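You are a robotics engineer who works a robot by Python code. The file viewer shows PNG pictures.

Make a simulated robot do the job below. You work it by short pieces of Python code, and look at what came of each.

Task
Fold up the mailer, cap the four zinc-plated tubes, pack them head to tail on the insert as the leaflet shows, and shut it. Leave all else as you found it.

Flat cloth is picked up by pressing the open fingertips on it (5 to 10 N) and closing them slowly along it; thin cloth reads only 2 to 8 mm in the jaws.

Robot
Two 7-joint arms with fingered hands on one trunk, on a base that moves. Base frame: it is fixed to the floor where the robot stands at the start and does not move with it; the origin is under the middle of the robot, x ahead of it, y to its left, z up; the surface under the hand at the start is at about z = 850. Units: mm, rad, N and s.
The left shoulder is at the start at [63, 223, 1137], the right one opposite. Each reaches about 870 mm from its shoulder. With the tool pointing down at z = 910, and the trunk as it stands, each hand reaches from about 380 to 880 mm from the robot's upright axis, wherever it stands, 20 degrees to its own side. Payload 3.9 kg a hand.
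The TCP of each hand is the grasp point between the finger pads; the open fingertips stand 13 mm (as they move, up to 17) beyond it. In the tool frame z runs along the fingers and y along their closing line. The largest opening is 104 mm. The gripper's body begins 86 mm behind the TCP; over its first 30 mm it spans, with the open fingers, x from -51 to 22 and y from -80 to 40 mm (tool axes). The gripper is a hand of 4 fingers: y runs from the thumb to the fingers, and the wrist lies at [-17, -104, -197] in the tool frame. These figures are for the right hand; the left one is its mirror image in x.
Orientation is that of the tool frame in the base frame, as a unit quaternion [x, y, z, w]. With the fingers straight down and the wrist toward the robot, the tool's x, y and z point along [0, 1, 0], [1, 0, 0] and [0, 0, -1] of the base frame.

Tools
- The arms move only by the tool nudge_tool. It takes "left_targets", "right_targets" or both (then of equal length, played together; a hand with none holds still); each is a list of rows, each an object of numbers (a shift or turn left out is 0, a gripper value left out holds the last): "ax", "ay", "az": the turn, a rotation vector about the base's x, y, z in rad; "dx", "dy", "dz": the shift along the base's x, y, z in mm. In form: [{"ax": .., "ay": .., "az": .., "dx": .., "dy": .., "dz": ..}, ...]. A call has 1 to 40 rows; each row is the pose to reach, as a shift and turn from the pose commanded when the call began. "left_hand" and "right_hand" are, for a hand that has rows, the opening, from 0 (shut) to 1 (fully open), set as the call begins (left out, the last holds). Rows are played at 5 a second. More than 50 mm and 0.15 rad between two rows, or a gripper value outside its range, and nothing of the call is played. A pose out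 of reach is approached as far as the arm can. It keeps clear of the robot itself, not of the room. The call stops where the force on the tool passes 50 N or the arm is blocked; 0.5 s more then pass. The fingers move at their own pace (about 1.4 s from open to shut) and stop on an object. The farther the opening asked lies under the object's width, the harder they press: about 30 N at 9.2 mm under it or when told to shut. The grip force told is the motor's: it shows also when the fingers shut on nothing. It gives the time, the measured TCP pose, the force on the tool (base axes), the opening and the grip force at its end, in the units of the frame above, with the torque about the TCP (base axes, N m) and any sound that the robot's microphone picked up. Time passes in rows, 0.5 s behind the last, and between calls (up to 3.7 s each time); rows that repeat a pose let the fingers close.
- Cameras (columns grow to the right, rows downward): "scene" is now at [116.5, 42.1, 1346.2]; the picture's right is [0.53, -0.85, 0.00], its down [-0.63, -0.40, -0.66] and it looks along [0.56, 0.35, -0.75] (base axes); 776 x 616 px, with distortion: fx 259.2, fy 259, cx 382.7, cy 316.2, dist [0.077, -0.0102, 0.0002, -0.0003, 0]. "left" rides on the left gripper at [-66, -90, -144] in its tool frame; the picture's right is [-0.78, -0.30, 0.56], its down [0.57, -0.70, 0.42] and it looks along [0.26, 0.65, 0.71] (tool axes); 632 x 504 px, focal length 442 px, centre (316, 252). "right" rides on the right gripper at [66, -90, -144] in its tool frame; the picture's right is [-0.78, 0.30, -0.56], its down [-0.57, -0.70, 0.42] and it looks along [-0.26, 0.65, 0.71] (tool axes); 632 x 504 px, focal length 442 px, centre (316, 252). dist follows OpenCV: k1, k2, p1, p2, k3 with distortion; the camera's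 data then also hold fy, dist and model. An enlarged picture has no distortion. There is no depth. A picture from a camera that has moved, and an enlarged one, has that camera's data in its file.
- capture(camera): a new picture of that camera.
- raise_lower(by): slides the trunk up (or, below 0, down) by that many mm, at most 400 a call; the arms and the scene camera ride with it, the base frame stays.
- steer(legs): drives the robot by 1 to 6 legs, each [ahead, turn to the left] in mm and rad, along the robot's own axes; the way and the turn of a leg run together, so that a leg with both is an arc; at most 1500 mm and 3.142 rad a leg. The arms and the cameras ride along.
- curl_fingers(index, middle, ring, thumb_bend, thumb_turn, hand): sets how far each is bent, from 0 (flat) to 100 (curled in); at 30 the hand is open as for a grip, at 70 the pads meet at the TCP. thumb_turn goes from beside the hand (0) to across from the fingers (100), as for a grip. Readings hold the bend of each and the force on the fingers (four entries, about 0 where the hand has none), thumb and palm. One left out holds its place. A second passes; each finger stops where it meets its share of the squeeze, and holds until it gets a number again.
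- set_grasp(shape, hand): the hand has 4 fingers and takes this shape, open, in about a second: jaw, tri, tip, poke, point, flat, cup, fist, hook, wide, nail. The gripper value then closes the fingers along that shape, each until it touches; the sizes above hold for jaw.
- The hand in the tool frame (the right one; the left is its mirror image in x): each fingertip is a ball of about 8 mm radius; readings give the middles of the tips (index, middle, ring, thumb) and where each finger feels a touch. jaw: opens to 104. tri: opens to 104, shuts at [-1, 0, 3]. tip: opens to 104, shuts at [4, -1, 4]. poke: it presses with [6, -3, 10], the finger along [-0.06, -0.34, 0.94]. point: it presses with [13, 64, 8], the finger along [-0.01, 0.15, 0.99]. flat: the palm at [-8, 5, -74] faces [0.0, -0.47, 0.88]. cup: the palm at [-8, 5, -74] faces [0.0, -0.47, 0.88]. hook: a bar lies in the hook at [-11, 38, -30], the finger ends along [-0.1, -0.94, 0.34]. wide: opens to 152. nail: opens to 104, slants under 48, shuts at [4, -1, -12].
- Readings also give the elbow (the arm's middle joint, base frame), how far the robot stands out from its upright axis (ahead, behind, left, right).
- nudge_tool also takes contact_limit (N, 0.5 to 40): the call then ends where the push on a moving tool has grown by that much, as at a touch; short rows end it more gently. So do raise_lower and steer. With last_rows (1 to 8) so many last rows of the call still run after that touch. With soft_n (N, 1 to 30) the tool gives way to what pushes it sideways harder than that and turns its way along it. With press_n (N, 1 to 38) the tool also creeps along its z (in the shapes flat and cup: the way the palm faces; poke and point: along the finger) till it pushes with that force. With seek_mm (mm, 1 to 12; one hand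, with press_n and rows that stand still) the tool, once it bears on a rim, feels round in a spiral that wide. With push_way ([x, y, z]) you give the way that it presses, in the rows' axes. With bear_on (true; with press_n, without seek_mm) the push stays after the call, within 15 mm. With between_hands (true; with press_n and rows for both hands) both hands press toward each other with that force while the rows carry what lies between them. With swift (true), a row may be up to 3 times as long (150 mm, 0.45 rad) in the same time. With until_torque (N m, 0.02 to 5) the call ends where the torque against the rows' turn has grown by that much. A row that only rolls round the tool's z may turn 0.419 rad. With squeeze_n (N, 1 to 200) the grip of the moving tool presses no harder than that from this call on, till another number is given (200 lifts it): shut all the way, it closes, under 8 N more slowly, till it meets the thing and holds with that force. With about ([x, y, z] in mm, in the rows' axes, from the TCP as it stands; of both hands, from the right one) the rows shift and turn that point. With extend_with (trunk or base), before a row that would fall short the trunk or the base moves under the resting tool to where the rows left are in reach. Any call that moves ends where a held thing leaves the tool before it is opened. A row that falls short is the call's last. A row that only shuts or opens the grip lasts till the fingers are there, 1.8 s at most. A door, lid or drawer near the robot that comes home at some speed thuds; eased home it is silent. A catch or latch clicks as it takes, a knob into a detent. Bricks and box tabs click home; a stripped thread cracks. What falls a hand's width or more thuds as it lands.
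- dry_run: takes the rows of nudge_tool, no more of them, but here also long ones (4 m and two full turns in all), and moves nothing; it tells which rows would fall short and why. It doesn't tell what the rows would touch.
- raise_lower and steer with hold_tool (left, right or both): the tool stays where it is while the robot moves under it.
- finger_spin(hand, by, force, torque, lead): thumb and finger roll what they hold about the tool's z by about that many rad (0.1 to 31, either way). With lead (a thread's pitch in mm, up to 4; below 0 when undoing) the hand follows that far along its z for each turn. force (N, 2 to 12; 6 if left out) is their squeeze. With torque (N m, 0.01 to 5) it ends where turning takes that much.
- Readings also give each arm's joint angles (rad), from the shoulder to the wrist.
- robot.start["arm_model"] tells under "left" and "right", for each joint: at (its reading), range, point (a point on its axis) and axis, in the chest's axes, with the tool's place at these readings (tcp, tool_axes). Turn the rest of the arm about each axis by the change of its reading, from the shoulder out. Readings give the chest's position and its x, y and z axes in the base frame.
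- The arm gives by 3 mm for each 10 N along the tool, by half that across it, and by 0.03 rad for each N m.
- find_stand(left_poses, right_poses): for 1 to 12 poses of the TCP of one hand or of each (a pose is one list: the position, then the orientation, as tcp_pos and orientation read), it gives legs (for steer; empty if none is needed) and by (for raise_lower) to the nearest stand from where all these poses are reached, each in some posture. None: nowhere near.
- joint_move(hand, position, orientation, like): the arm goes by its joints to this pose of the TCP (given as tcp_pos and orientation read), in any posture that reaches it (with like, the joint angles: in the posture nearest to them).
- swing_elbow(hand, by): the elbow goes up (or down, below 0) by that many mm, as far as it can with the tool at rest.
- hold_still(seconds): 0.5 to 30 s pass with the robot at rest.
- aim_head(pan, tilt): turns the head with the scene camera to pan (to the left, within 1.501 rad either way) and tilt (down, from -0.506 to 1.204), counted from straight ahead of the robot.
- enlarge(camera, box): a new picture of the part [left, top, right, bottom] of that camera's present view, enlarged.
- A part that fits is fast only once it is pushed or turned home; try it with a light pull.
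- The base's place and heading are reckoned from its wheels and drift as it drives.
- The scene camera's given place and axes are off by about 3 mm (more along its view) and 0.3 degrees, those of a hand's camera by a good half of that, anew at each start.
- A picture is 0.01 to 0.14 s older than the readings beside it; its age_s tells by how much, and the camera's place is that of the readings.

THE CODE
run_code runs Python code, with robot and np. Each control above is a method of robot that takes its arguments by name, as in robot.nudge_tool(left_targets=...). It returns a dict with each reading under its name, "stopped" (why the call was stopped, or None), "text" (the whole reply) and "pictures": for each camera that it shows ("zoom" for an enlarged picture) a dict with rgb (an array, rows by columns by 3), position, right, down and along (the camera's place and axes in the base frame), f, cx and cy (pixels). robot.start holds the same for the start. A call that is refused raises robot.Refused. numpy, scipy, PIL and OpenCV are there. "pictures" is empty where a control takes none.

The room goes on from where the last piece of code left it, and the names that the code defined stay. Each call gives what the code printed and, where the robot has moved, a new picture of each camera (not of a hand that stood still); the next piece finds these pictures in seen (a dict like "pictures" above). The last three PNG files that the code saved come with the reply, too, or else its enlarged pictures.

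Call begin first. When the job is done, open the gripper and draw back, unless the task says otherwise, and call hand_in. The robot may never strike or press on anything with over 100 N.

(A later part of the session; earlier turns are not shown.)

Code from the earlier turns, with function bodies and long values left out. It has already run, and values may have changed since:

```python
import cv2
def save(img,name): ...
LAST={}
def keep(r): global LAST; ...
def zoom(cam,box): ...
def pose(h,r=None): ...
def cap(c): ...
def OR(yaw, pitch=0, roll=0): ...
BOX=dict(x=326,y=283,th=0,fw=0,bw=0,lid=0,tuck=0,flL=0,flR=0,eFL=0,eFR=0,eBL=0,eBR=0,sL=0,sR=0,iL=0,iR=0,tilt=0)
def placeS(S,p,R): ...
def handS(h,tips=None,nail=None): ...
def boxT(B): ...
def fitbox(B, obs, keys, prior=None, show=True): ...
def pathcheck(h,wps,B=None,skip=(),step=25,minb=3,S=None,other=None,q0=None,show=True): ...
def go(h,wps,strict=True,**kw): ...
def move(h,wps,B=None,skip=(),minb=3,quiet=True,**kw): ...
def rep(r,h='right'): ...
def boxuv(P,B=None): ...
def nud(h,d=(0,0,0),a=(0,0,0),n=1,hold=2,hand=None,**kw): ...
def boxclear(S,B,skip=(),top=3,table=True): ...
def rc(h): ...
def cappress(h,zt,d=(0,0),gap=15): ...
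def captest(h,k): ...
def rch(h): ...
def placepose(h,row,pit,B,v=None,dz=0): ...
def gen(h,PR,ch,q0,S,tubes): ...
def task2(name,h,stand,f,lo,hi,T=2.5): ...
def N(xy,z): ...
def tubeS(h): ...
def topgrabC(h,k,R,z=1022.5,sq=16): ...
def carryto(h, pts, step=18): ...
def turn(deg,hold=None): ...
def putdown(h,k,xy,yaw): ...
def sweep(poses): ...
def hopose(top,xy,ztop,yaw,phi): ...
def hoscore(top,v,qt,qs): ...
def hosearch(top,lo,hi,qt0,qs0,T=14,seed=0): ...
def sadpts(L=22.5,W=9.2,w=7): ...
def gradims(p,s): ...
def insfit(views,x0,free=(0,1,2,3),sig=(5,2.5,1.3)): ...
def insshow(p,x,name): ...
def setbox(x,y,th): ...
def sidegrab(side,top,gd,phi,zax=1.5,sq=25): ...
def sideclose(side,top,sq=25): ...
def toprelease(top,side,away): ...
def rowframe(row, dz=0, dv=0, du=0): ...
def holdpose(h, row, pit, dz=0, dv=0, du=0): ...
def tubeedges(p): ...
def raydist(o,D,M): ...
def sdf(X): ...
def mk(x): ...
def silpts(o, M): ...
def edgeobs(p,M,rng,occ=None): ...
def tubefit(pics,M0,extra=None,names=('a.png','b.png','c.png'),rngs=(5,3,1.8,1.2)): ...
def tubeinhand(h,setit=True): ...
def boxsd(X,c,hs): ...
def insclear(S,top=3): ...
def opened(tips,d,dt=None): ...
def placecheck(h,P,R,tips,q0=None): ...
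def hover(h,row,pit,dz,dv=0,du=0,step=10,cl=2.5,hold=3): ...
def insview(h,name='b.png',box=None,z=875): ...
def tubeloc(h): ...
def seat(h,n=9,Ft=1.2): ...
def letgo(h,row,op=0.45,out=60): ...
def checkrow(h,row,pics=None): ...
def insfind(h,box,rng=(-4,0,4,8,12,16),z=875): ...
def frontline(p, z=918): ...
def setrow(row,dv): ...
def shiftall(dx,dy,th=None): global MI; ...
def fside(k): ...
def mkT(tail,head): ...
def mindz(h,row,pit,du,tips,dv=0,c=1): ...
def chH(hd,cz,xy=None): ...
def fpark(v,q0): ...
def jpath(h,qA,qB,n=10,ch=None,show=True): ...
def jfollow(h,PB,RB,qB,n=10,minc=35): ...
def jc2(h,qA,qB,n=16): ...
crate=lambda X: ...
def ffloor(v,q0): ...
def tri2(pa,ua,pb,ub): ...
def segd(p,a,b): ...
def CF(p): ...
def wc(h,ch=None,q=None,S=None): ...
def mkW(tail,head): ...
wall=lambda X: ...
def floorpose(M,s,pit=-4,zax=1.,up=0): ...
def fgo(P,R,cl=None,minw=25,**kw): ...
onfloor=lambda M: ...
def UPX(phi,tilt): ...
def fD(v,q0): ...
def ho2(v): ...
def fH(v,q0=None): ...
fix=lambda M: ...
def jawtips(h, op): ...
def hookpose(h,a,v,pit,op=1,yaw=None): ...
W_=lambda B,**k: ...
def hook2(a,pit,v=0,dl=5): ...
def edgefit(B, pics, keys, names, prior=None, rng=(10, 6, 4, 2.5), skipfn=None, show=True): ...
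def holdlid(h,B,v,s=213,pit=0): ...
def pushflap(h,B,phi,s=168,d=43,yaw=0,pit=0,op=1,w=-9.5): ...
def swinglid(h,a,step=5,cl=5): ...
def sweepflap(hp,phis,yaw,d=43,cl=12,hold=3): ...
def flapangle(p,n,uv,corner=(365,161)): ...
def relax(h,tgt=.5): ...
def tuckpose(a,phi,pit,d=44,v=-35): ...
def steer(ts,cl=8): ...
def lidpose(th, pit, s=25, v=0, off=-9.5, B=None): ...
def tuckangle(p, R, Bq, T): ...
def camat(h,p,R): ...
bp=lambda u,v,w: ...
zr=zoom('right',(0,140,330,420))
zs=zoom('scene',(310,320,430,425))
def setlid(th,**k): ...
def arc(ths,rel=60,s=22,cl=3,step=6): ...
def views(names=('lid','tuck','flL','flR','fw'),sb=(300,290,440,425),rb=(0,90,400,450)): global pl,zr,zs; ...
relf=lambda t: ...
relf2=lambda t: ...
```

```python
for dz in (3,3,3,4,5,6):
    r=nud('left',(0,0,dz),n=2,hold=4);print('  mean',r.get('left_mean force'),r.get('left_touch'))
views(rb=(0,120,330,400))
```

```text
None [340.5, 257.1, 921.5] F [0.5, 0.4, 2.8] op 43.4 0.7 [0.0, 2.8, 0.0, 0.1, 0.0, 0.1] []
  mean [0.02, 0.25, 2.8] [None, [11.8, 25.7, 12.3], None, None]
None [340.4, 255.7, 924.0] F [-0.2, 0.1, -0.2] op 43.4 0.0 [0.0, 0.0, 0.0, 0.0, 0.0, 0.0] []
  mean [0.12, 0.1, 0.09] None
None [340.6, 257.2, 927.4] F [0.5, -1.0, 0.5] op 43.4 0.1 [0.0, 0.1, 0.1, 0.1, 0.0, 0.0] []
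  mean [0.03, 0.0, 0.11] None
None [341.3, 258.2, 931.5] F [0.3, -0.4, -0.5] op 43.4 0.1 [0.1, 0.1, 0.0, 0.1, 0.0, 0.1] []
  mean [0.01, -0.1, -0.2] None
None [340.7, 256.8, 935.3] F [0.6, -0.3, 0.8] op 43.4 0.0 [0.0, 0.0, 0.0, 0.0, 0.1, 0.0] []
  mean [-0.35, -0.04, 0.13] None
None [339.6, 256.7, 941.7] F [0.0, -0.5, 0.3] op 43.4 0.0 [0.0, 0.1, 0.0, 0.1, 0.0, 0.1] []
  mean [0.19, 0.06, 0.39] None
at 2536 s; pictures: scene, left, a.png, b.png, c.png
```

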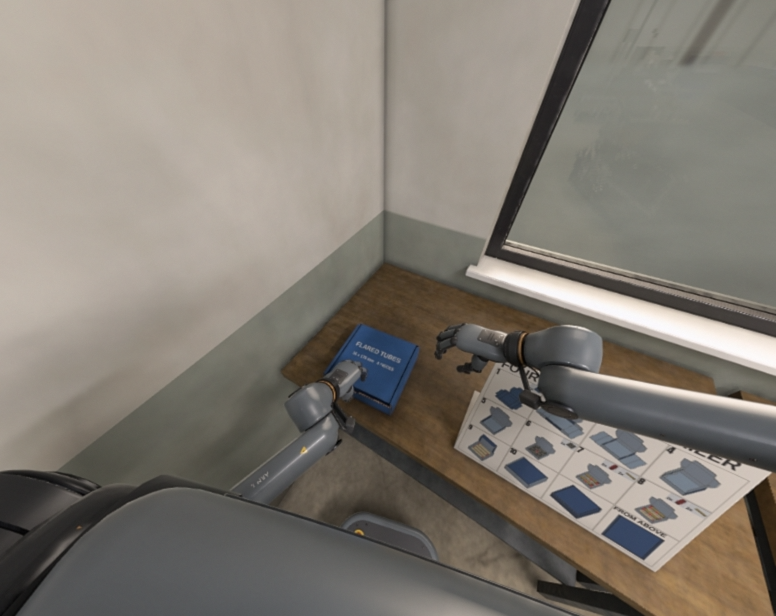

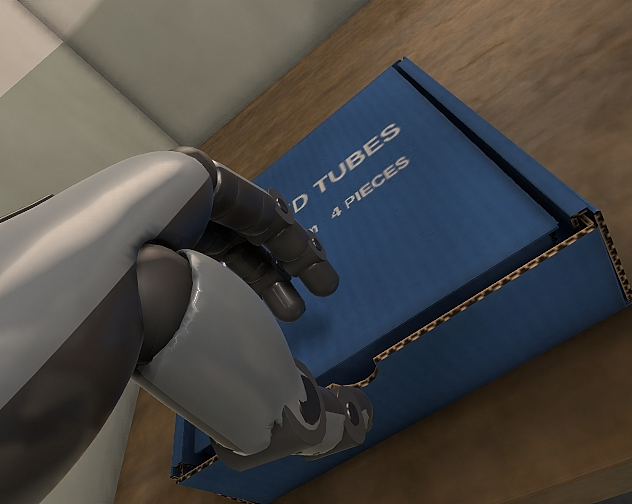

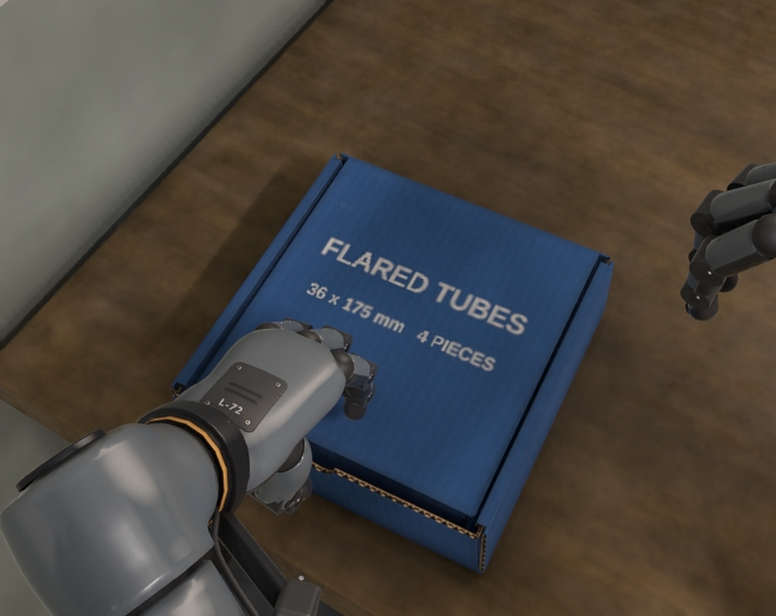

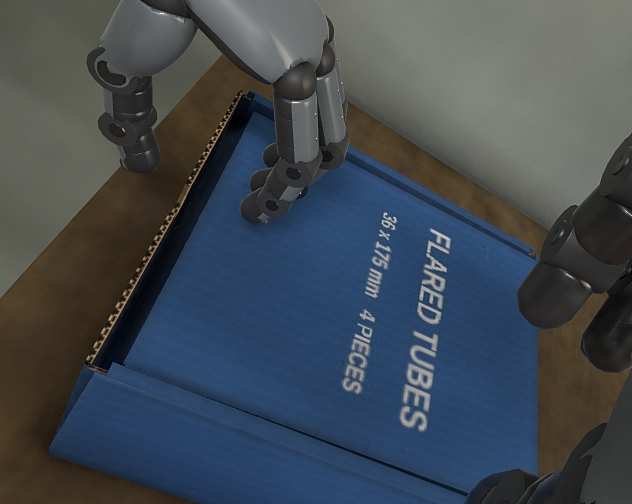

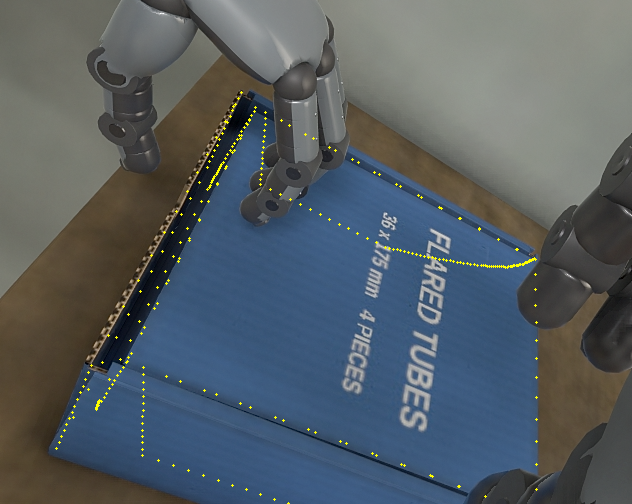

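```python
setlid(-1,tuck=88)
zr0=zr
M=boxT(BOX);bp=lambda u,v,w:(M@np.array([u,v,w,1.]))[:3]
T=np.array(LAST['left_fingertips'][3]);R=OR(BOX['th'],30)
tp=lambda u,w=55,v=28:(bp(u,v,w)-R.apply(T),R)
w=[tp(-140,72),tp(-136),tp(-128)]
r=move('left',w,step=5,hold=4,contact_limit=3,minb=1);rep(r,'left');print(r.get('left_mean force'));rc('left')
for u in (-125,-123,-121,-119.5,-118):
    r=go('left',[tp(u)],step=1,hold=4,quiet=True,contact_limit=4);p,Rr=pose('left')
    print(u,r['stopped'],np.round(boxuv(p+Rr.apply(r['left_fingertips'][3])),1),r.get('left_mean force'),r['left_finger forces'])
    if r['stopped'] or r['left_mean force'][0]<-4.2:break
views(rb=(0,120,330,400))
```

```text
left box (5, 'thumbT-fw') other (204, 'indexK/indexT') room (111, 'palm-table') marg (0.56, 4) e0
None [343.1, 286.3, 923.4] F [0.0, 0.3, 0.1] op 43.4 0.0 [0.0, 0.1, 0.1, 0.0, 0.1, 0.1] []
[0.31, 0.07, 0.16]
   clear left (113, 'palm-table') [(5, 'thumbT-fw'), (10, 'middleT-lid'), (15, 'thumbT-tuck')] elb [-156.  193. 1161.] q [-0.52  0.23 -0.34  1.75 -0.5  -0.05  0.58]
-125 None [-123.9   27.5   56.1] [0.07, 0.13, 0.05] [0.0, 0.1, 0.0, 0.0, 0.0, 0.0]
-123 None [-123.2   27.3   54.4] [0.07, -0.15, 0.27] [0.1, 0.0, 0.0, 0.1, 0.1, 0.0]
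-121 None [-121.4   29.2   56. ] [-0.65, -0.14, 0.09] [0.1, 0.1, 0.0, 0.1, 0.4, 0.0]
-119.5 stopped in row 6 (left hand): the force on the tool changed by as much as was asked; the commanded pose now lies on the row's line, as far along as the tool got [-118.7   26.5   55. ] [-2.47, 0.05, -0.6] [0.0, 0.0, 0.0, 0.0, 0.1, 0.0]
at 2546 s; pictures: scene, left, a.png, b.png, c.png
```

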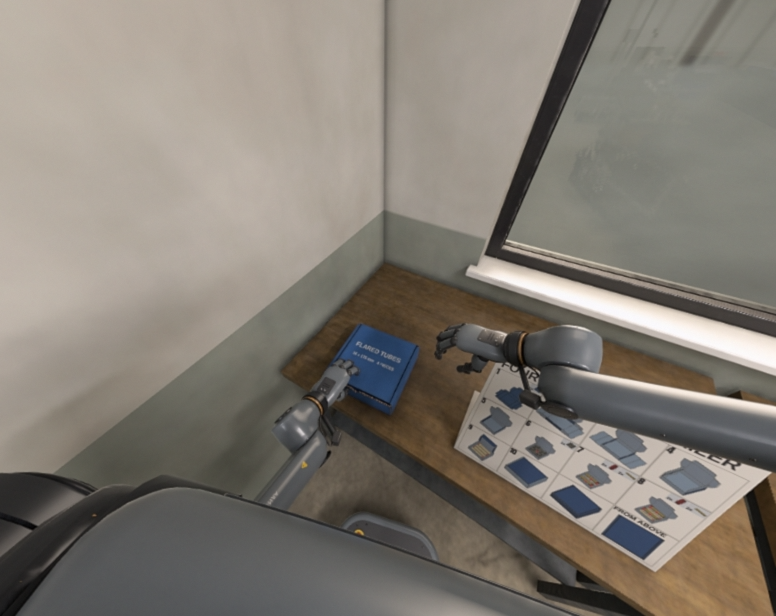

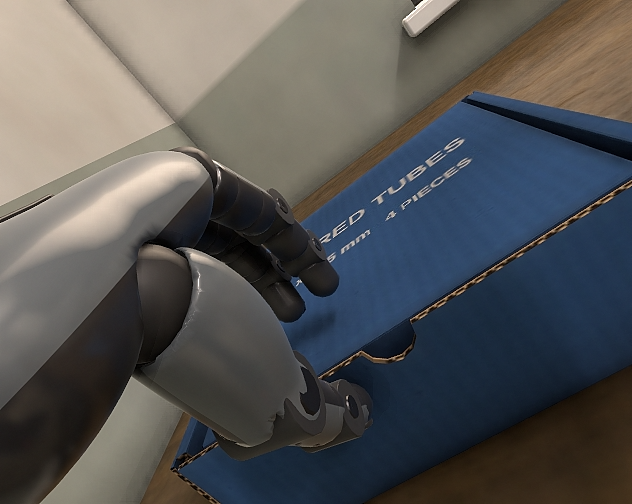

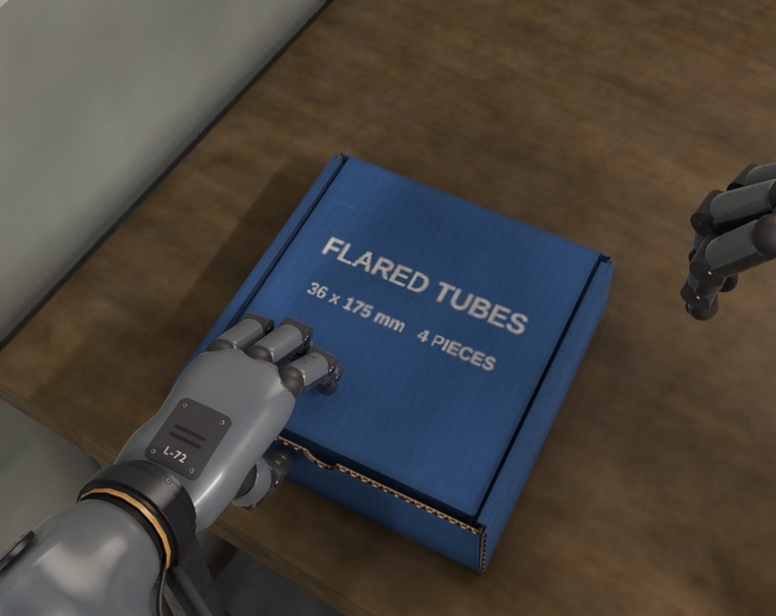

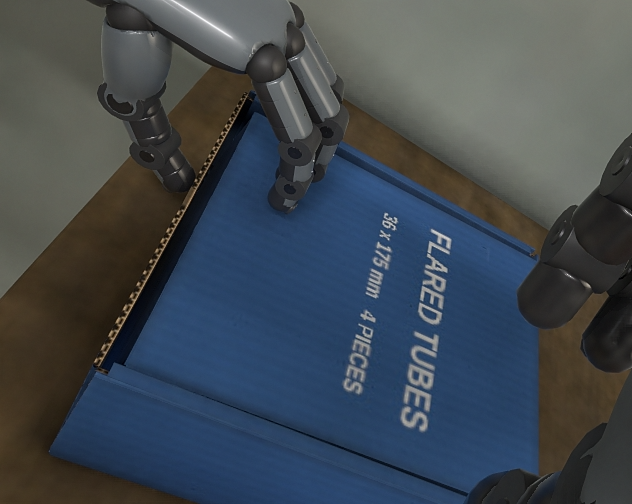

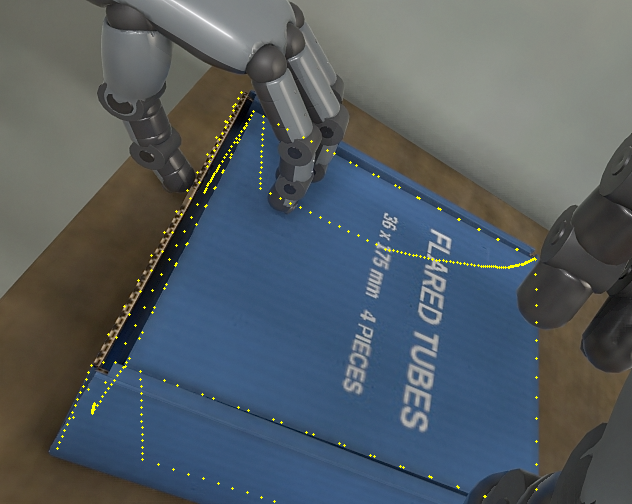

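```python
p,R=pose('left');Uv=M[:3,0]
r=go('left',[(p-Uv*12,R),(p-Uv*18+[0,0,40],R)],step=5,hold=2,quiet=True);rep(r,'left')
r=move('left',[((335,330,1060),OR(5,18)),((370,390,1150),OR(-3,8))],step=15,hold=2);rep(r,'left');rc('left')
views(rb=(0,120,330,400))
zr1=zr
```

```text
None [332.9, 283.4, 965.1] F [0.2, 0.9, -0.7] op 43.9 0.0 [0.1, 0.1, 0.0, 0.0, 0.1, 0.0] []
left box (14, 'elbow-WALL') other (223, 'indexK/indexT') room (14, 'elbow-wall') marg (0.19, 4) e0
Traceback (most recent call last):
  File "code484", line 4, in <module>
    r=move('left',[((335,330,1060),OR(5,18)),((370,390,1150),OR(-3,8))],step=15,hold=2);rep(r,'left');rc('left')
  File "code93", line 4, in move
    if not c['ok']:raise Exception('path not clear')
                   ^^^^^^^^^^^^^^^^^^^^^^^^^^^^^^^^^
Exception: path not clear
at 2549 s; pictures: scene, left
```

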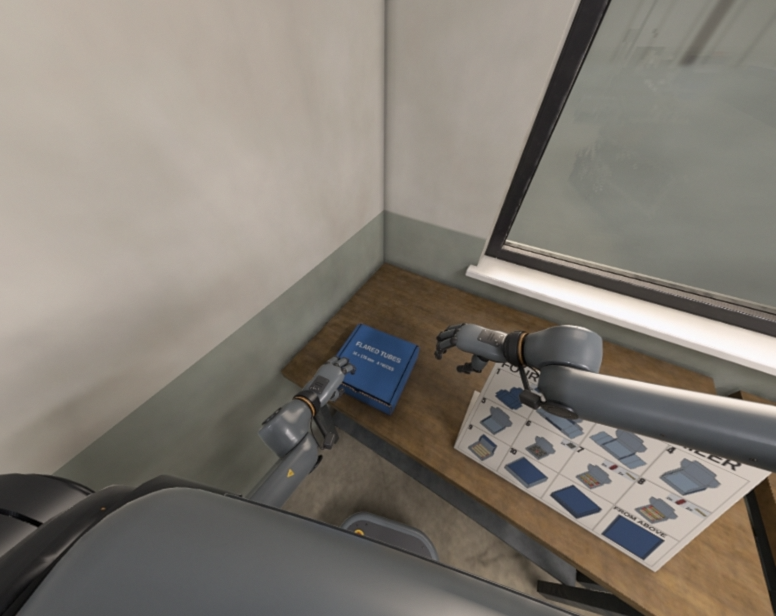

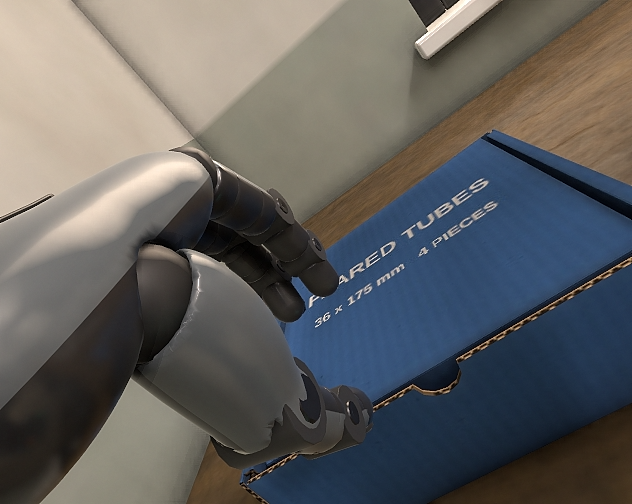

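```python
for w in ([((360,290,1050),OR(5,25)),((430,330,1150),OR(0,15))],[((380,285,1060),OR(3,20)),((450,320,1180),OR(0,10))],[((380,285,1060),OR(3,20)),((470,350,1215),OR(0,0))]):
    pathcheck('left',w)
```

```text
left box (44, 'thumbT-fw') other (194, 'indexP/indexD') room (48, 'elbow-wall') marg (0.24, 4) e0
left box (41, 'thumbT-fw') other (182, 'index1/indexD') room (45, 'elbow-wall') marg (0.24, 4) e0
left box (34, 'elbow-WALL') other (182, 'index1/indexD') room (34, 'elbow-wall') marg (0.25, 4) e0
at 2549 s; pictures: none, as the robot has not moved
```

```python
r=move('left',[((375,280,1050),OR(2,24))],step=12,hold=1,contact_limit=5);rep(r,'left');c=rc('left')
w=[((450,315,1150),OR(-2,15))];c=pathcheck('left',w)
if c['room'][0]>35:
    r=move('left',w,step=12,hold=2,contact_limit=5);rep(r,'left');rc('left')
views(rb=(0,120,330,400));zr1=zr
```

```text
left box (43, 'thumbT-fw') other (180, 'index1/indexD') room (145, 'elbow-wall') marg (0.33, 4) e0
None [374.7, 280.1, 1049.6] F [-1.2, -0.2, 0.7] op 43.9 0.0 [0.0, 0.0, 0.0, 0.1, 0.0, 0.1] []
   clear left (144, 'elbow-wall') [(109, 'thumbT-fw'), (111, 'thumbT-lid'), (111, 'thumbT-tuck')] elb [-144.  336. 1202.] q [-0.33  0.73 -0.5   2.18 -0.18 -0.55  0.72]
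left box (47, 'elbow-WALL') other (181, 'indexP/indexD') room (47, 'elbow-wall') marg (0.28, 4) e0
left box (47, 'elbow-WALL') other (181, 'indexP/indexD') room (47, 'elbow-wall') marg (0.28, 4) e0
None [450.2, 314.0, 1149.6] F [0.4, 0.5, -0.3] op 43.9 0.1 [0.1, 0.0, 0.1, 0.0, 0.0, 0.1] []
   clear left (50, 'elbow-wall') [(50, 'elbow-WALL'), (214, 'thumbT-lid'), (218, 'thumbT-iL')] elb [ -36.  435. 1265.] q [ 0.17  1.01 -0.49  2.21  0.48 -0.89  0.63]
at 2559 s; pictures: scene, left, a.png, b.png, c.png
```

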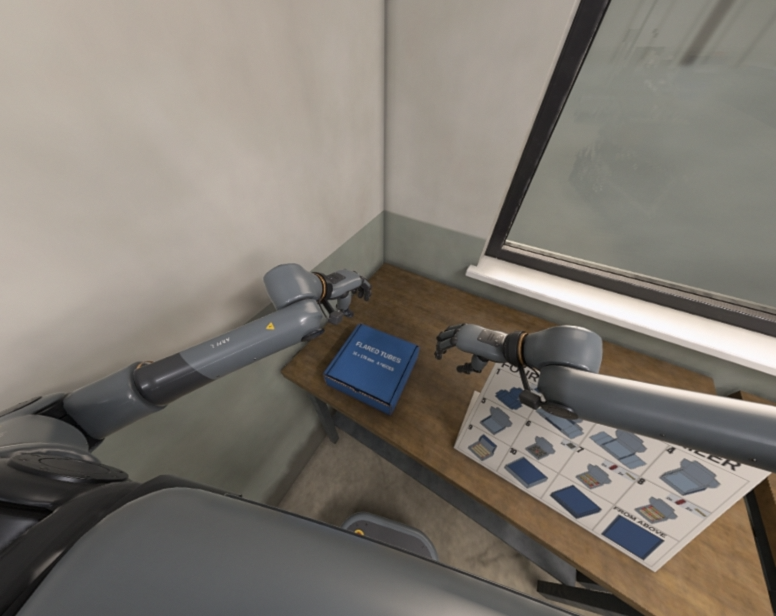

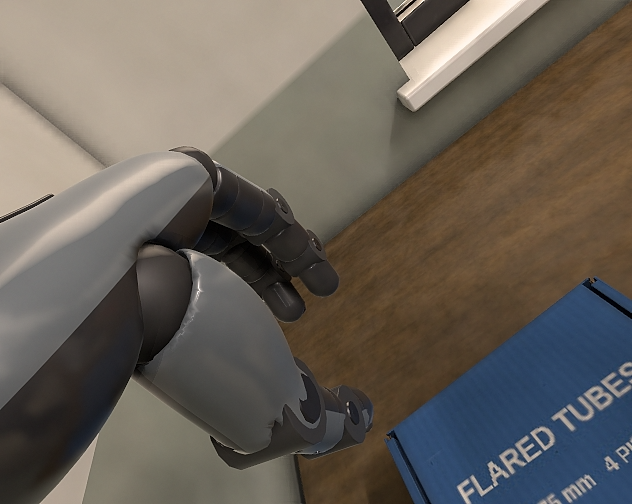

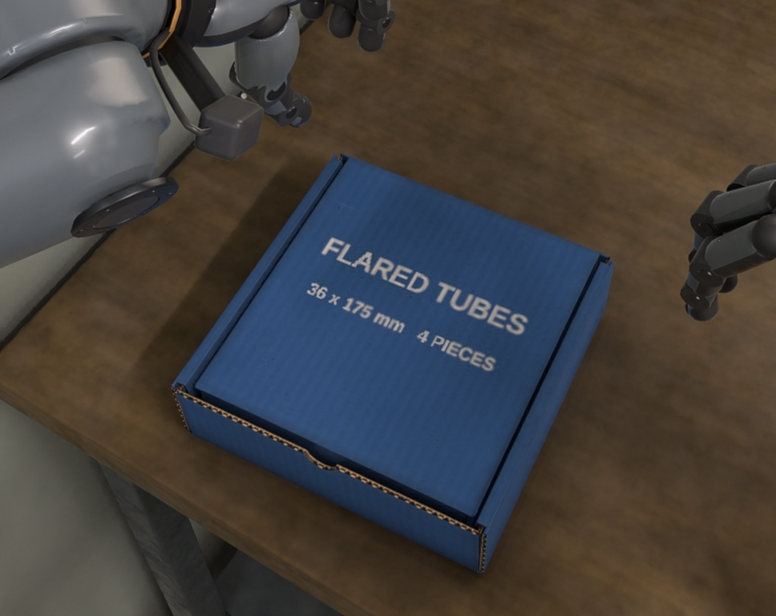

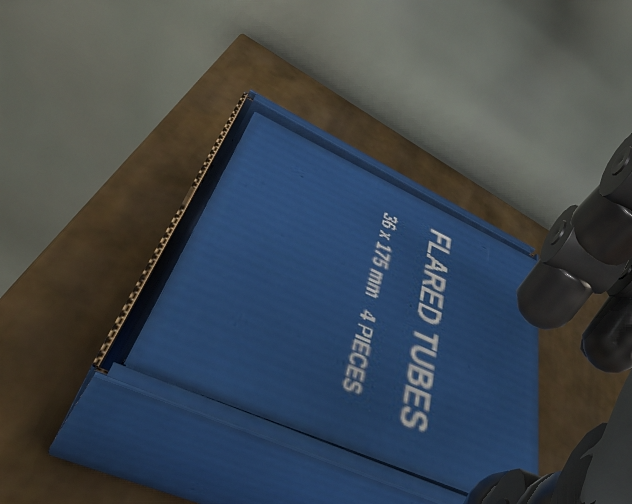

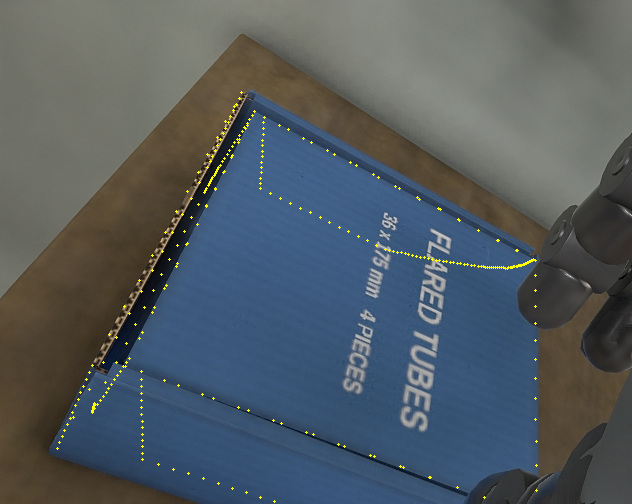

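```python
r=keep(robot.swing_elbow(hand='left',by=-35));rc('left')
r=nud('left',hand=1.0,hold=7)
r=keep(robot.hold_still(seconds=30))
za=zoom('scene',(300,290,440,425));zb=zoom('right',(0,120,330,400))
def shift(a,b,box):
    f=lambda p:cv2.cvtColor(p['rgb'],cv2.COLOR_RGB2GRAY)[box[1]:box[3],box[0]:box[2]].astype(np.float32)
    return np.round(cv2.phaseCorrelate(f(a),f(b))[0],2)
print('lid text',shift(zr1,zb,(330,200,470,440)),'lid edge',shift(zr1,zb,(105,250,200,385)),'table corner',shift(zr1,zb,(180,10,310,85)),'scene text',shift(zs,za,(290,220,540,390)))
obs=[(zb,'fw',(-177,-110),(95,364)),(zb,'fw',(-177,110),(247,93)),(zb,'tR',(-106,-187.5,-1.5),(113,363)),(zb,'tL',(-106,184.5,-1.5),(254,93)),(zb,'sR',(-110,-112.5,-1.5),(49,450)),(zb,'lid',(392.5,102.5,-1.5),(254,112))]
Bq=fitbox(BOX,obs,['x','y','th','fw','lid']);print('lid above level',180-Bq['bw']-Bq['lid'])
save(za['rgb'],'a.png');save(zb['rgb'],'b.png')
```

```text
clear left (81, 'elbow-wall') [(81, 'elbow-WALL'), (213, 'thumbT-lid'), (217, 'thumbT-iL')] elb [ -32.  403. 1226.] q [ 0.12  0.85 -0.39  2.21  0.48 -0.98  0.48]
None [450.2, 313.9, 1149.7] F [0.7, -0.2, -0.2] op 96.8 0.0 [0.0, 0.0, 0.0, 0.0, 0.0, 0.0] []
lid text [-0.05  0.03] lid edge [-0.04  0.54] table corner [0.52 0.55] scene text [0.06 0.07]
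{'x': 447.2, 'y': 269.6, 'th': 6.9, 'fw': 88.7, 'lid': 92.6} res [ 0.1  0.5 -0.6  0.3  1.3 -2.1  1.4  1.  -1.1  1.2 -1.2 -0.7]
lid above level -1.5999999999999943
at 2599 s; pictures: scene, left, a.png, b.png
```

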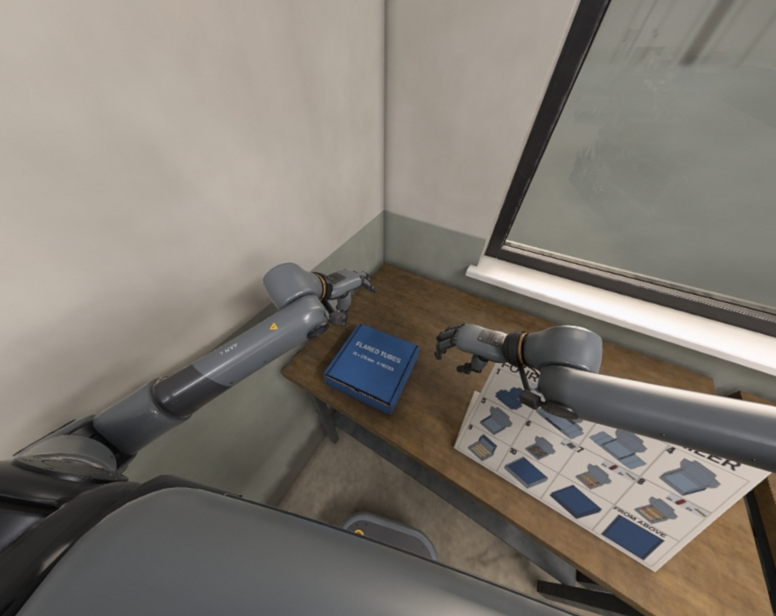

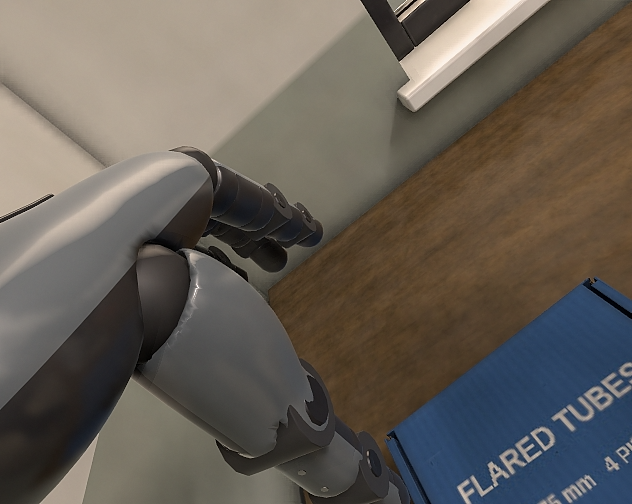

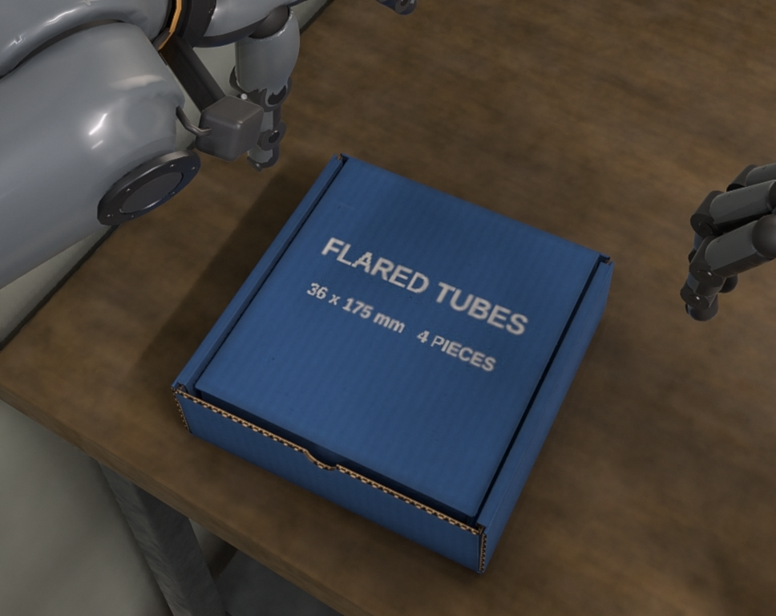

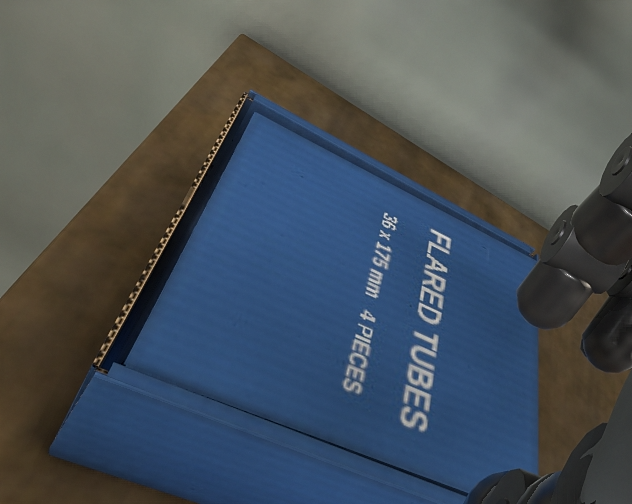

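```python
r=move('right',[((455,40,1215),OR(82,15)),((490,10,1250),OR(70,8))],step=14,hold=2,contact_limit=5);rep(r)
r=nud('right',hand=1.0,hold=7);rc('right');rc('left')
s0=cap('scene');al=s0['along'];pan0=np.arctan2(al[1],al[0])-LAST['robot x, y, heading'][2];tilt0=-np.arcsin(al[2]);print(pan0,tilt0)
r=keep(robot.aim_head(pan=-0.9,tilt=0.8));save(cap('scene')['rgb'],'a.png')
r=keep(robot.aim_head(pan=float(pan0),tilt=float(tilt0)))
save(zoom('scene',(300,290,440,425))['rgb'],'b.png')
save(robot.start['pictures']['scene']['rgb'],'c.png')
```

```text
right box (83, 'thumbT-LEAF') other (185, 'indexP/cam') room (99, 'palm-leaf') marg (0.09, 4) e0
None [489.2, 8.7, 1251.6] F [-0.6, -0.2, -0.2] op 34.2 0.2 [0.1, 0.0, 0.1, 0.1, 0.0, 0.0] []
None [489.1, 8.7, 1251.4] F [0.1, -0.1, 0.1] op 103.8 0.0 [0.0, 0.0, 0.1, 0.0, 0.0, 0.1] []
   clear right (194, 'palm-leaf') [(131, 'thumbT-LEAF'), (340, 'indexT-sR'), (340, 'indexT-tR')] elb [ 329. -435. 1505.] q [ 1.45  1.6  -1.51  2.42  1.34 -0.53  0.41]
   clear left (81, 'elbow-wall') [(81, 'elbow-WALL'), (208, 'thumbT-lid'), (211, 'thumbT-iL')] elb [ -32.  403. 1226.] q [ 0.12  0.85 -0.39  2.21  0.48 -0.98  0.48]
0.24657606684564876 0.8512427214213784
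at 2618 s; pictures: scene, right, a.png, b.png, c.png
```

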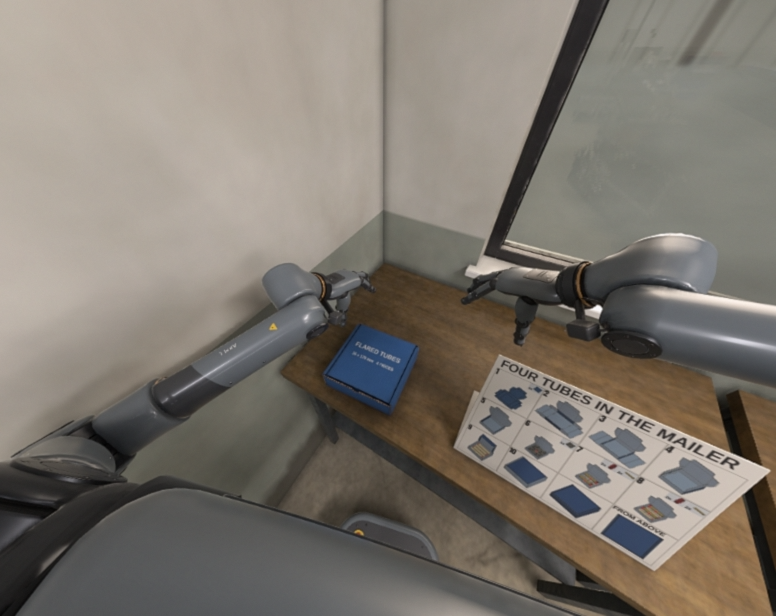

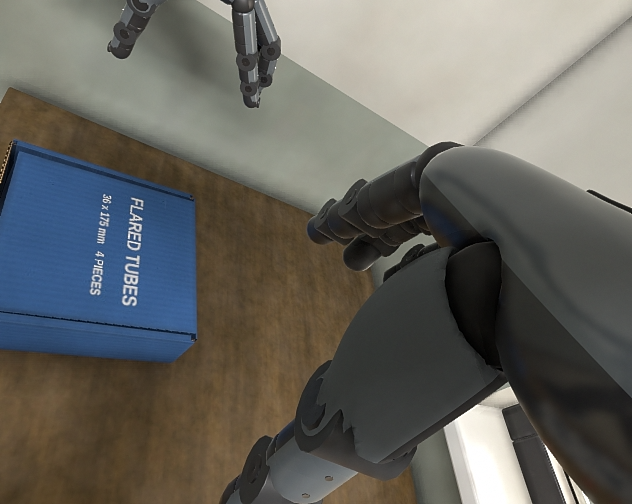

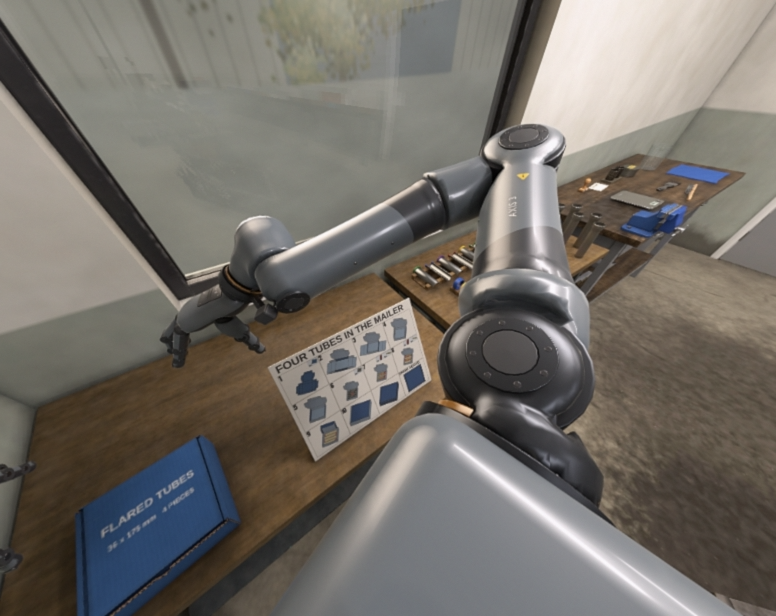

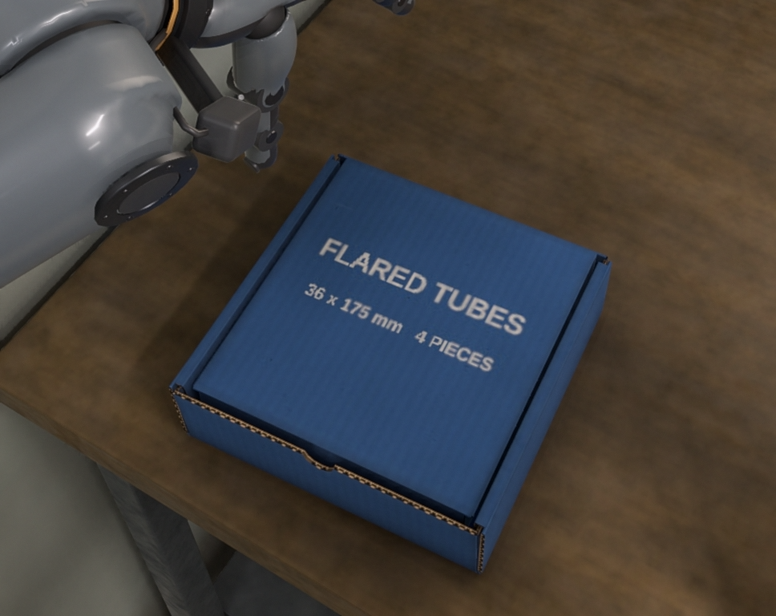

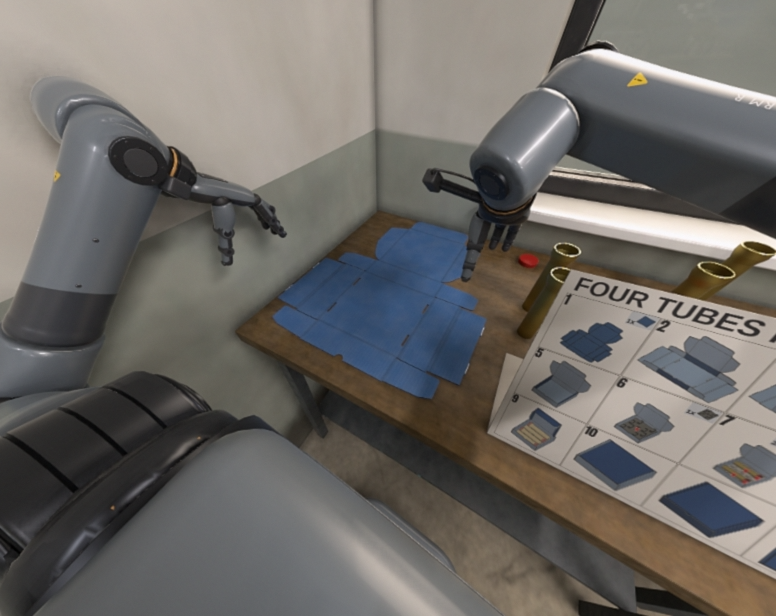

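Request:
hand_in()

```text
Handed in.
```

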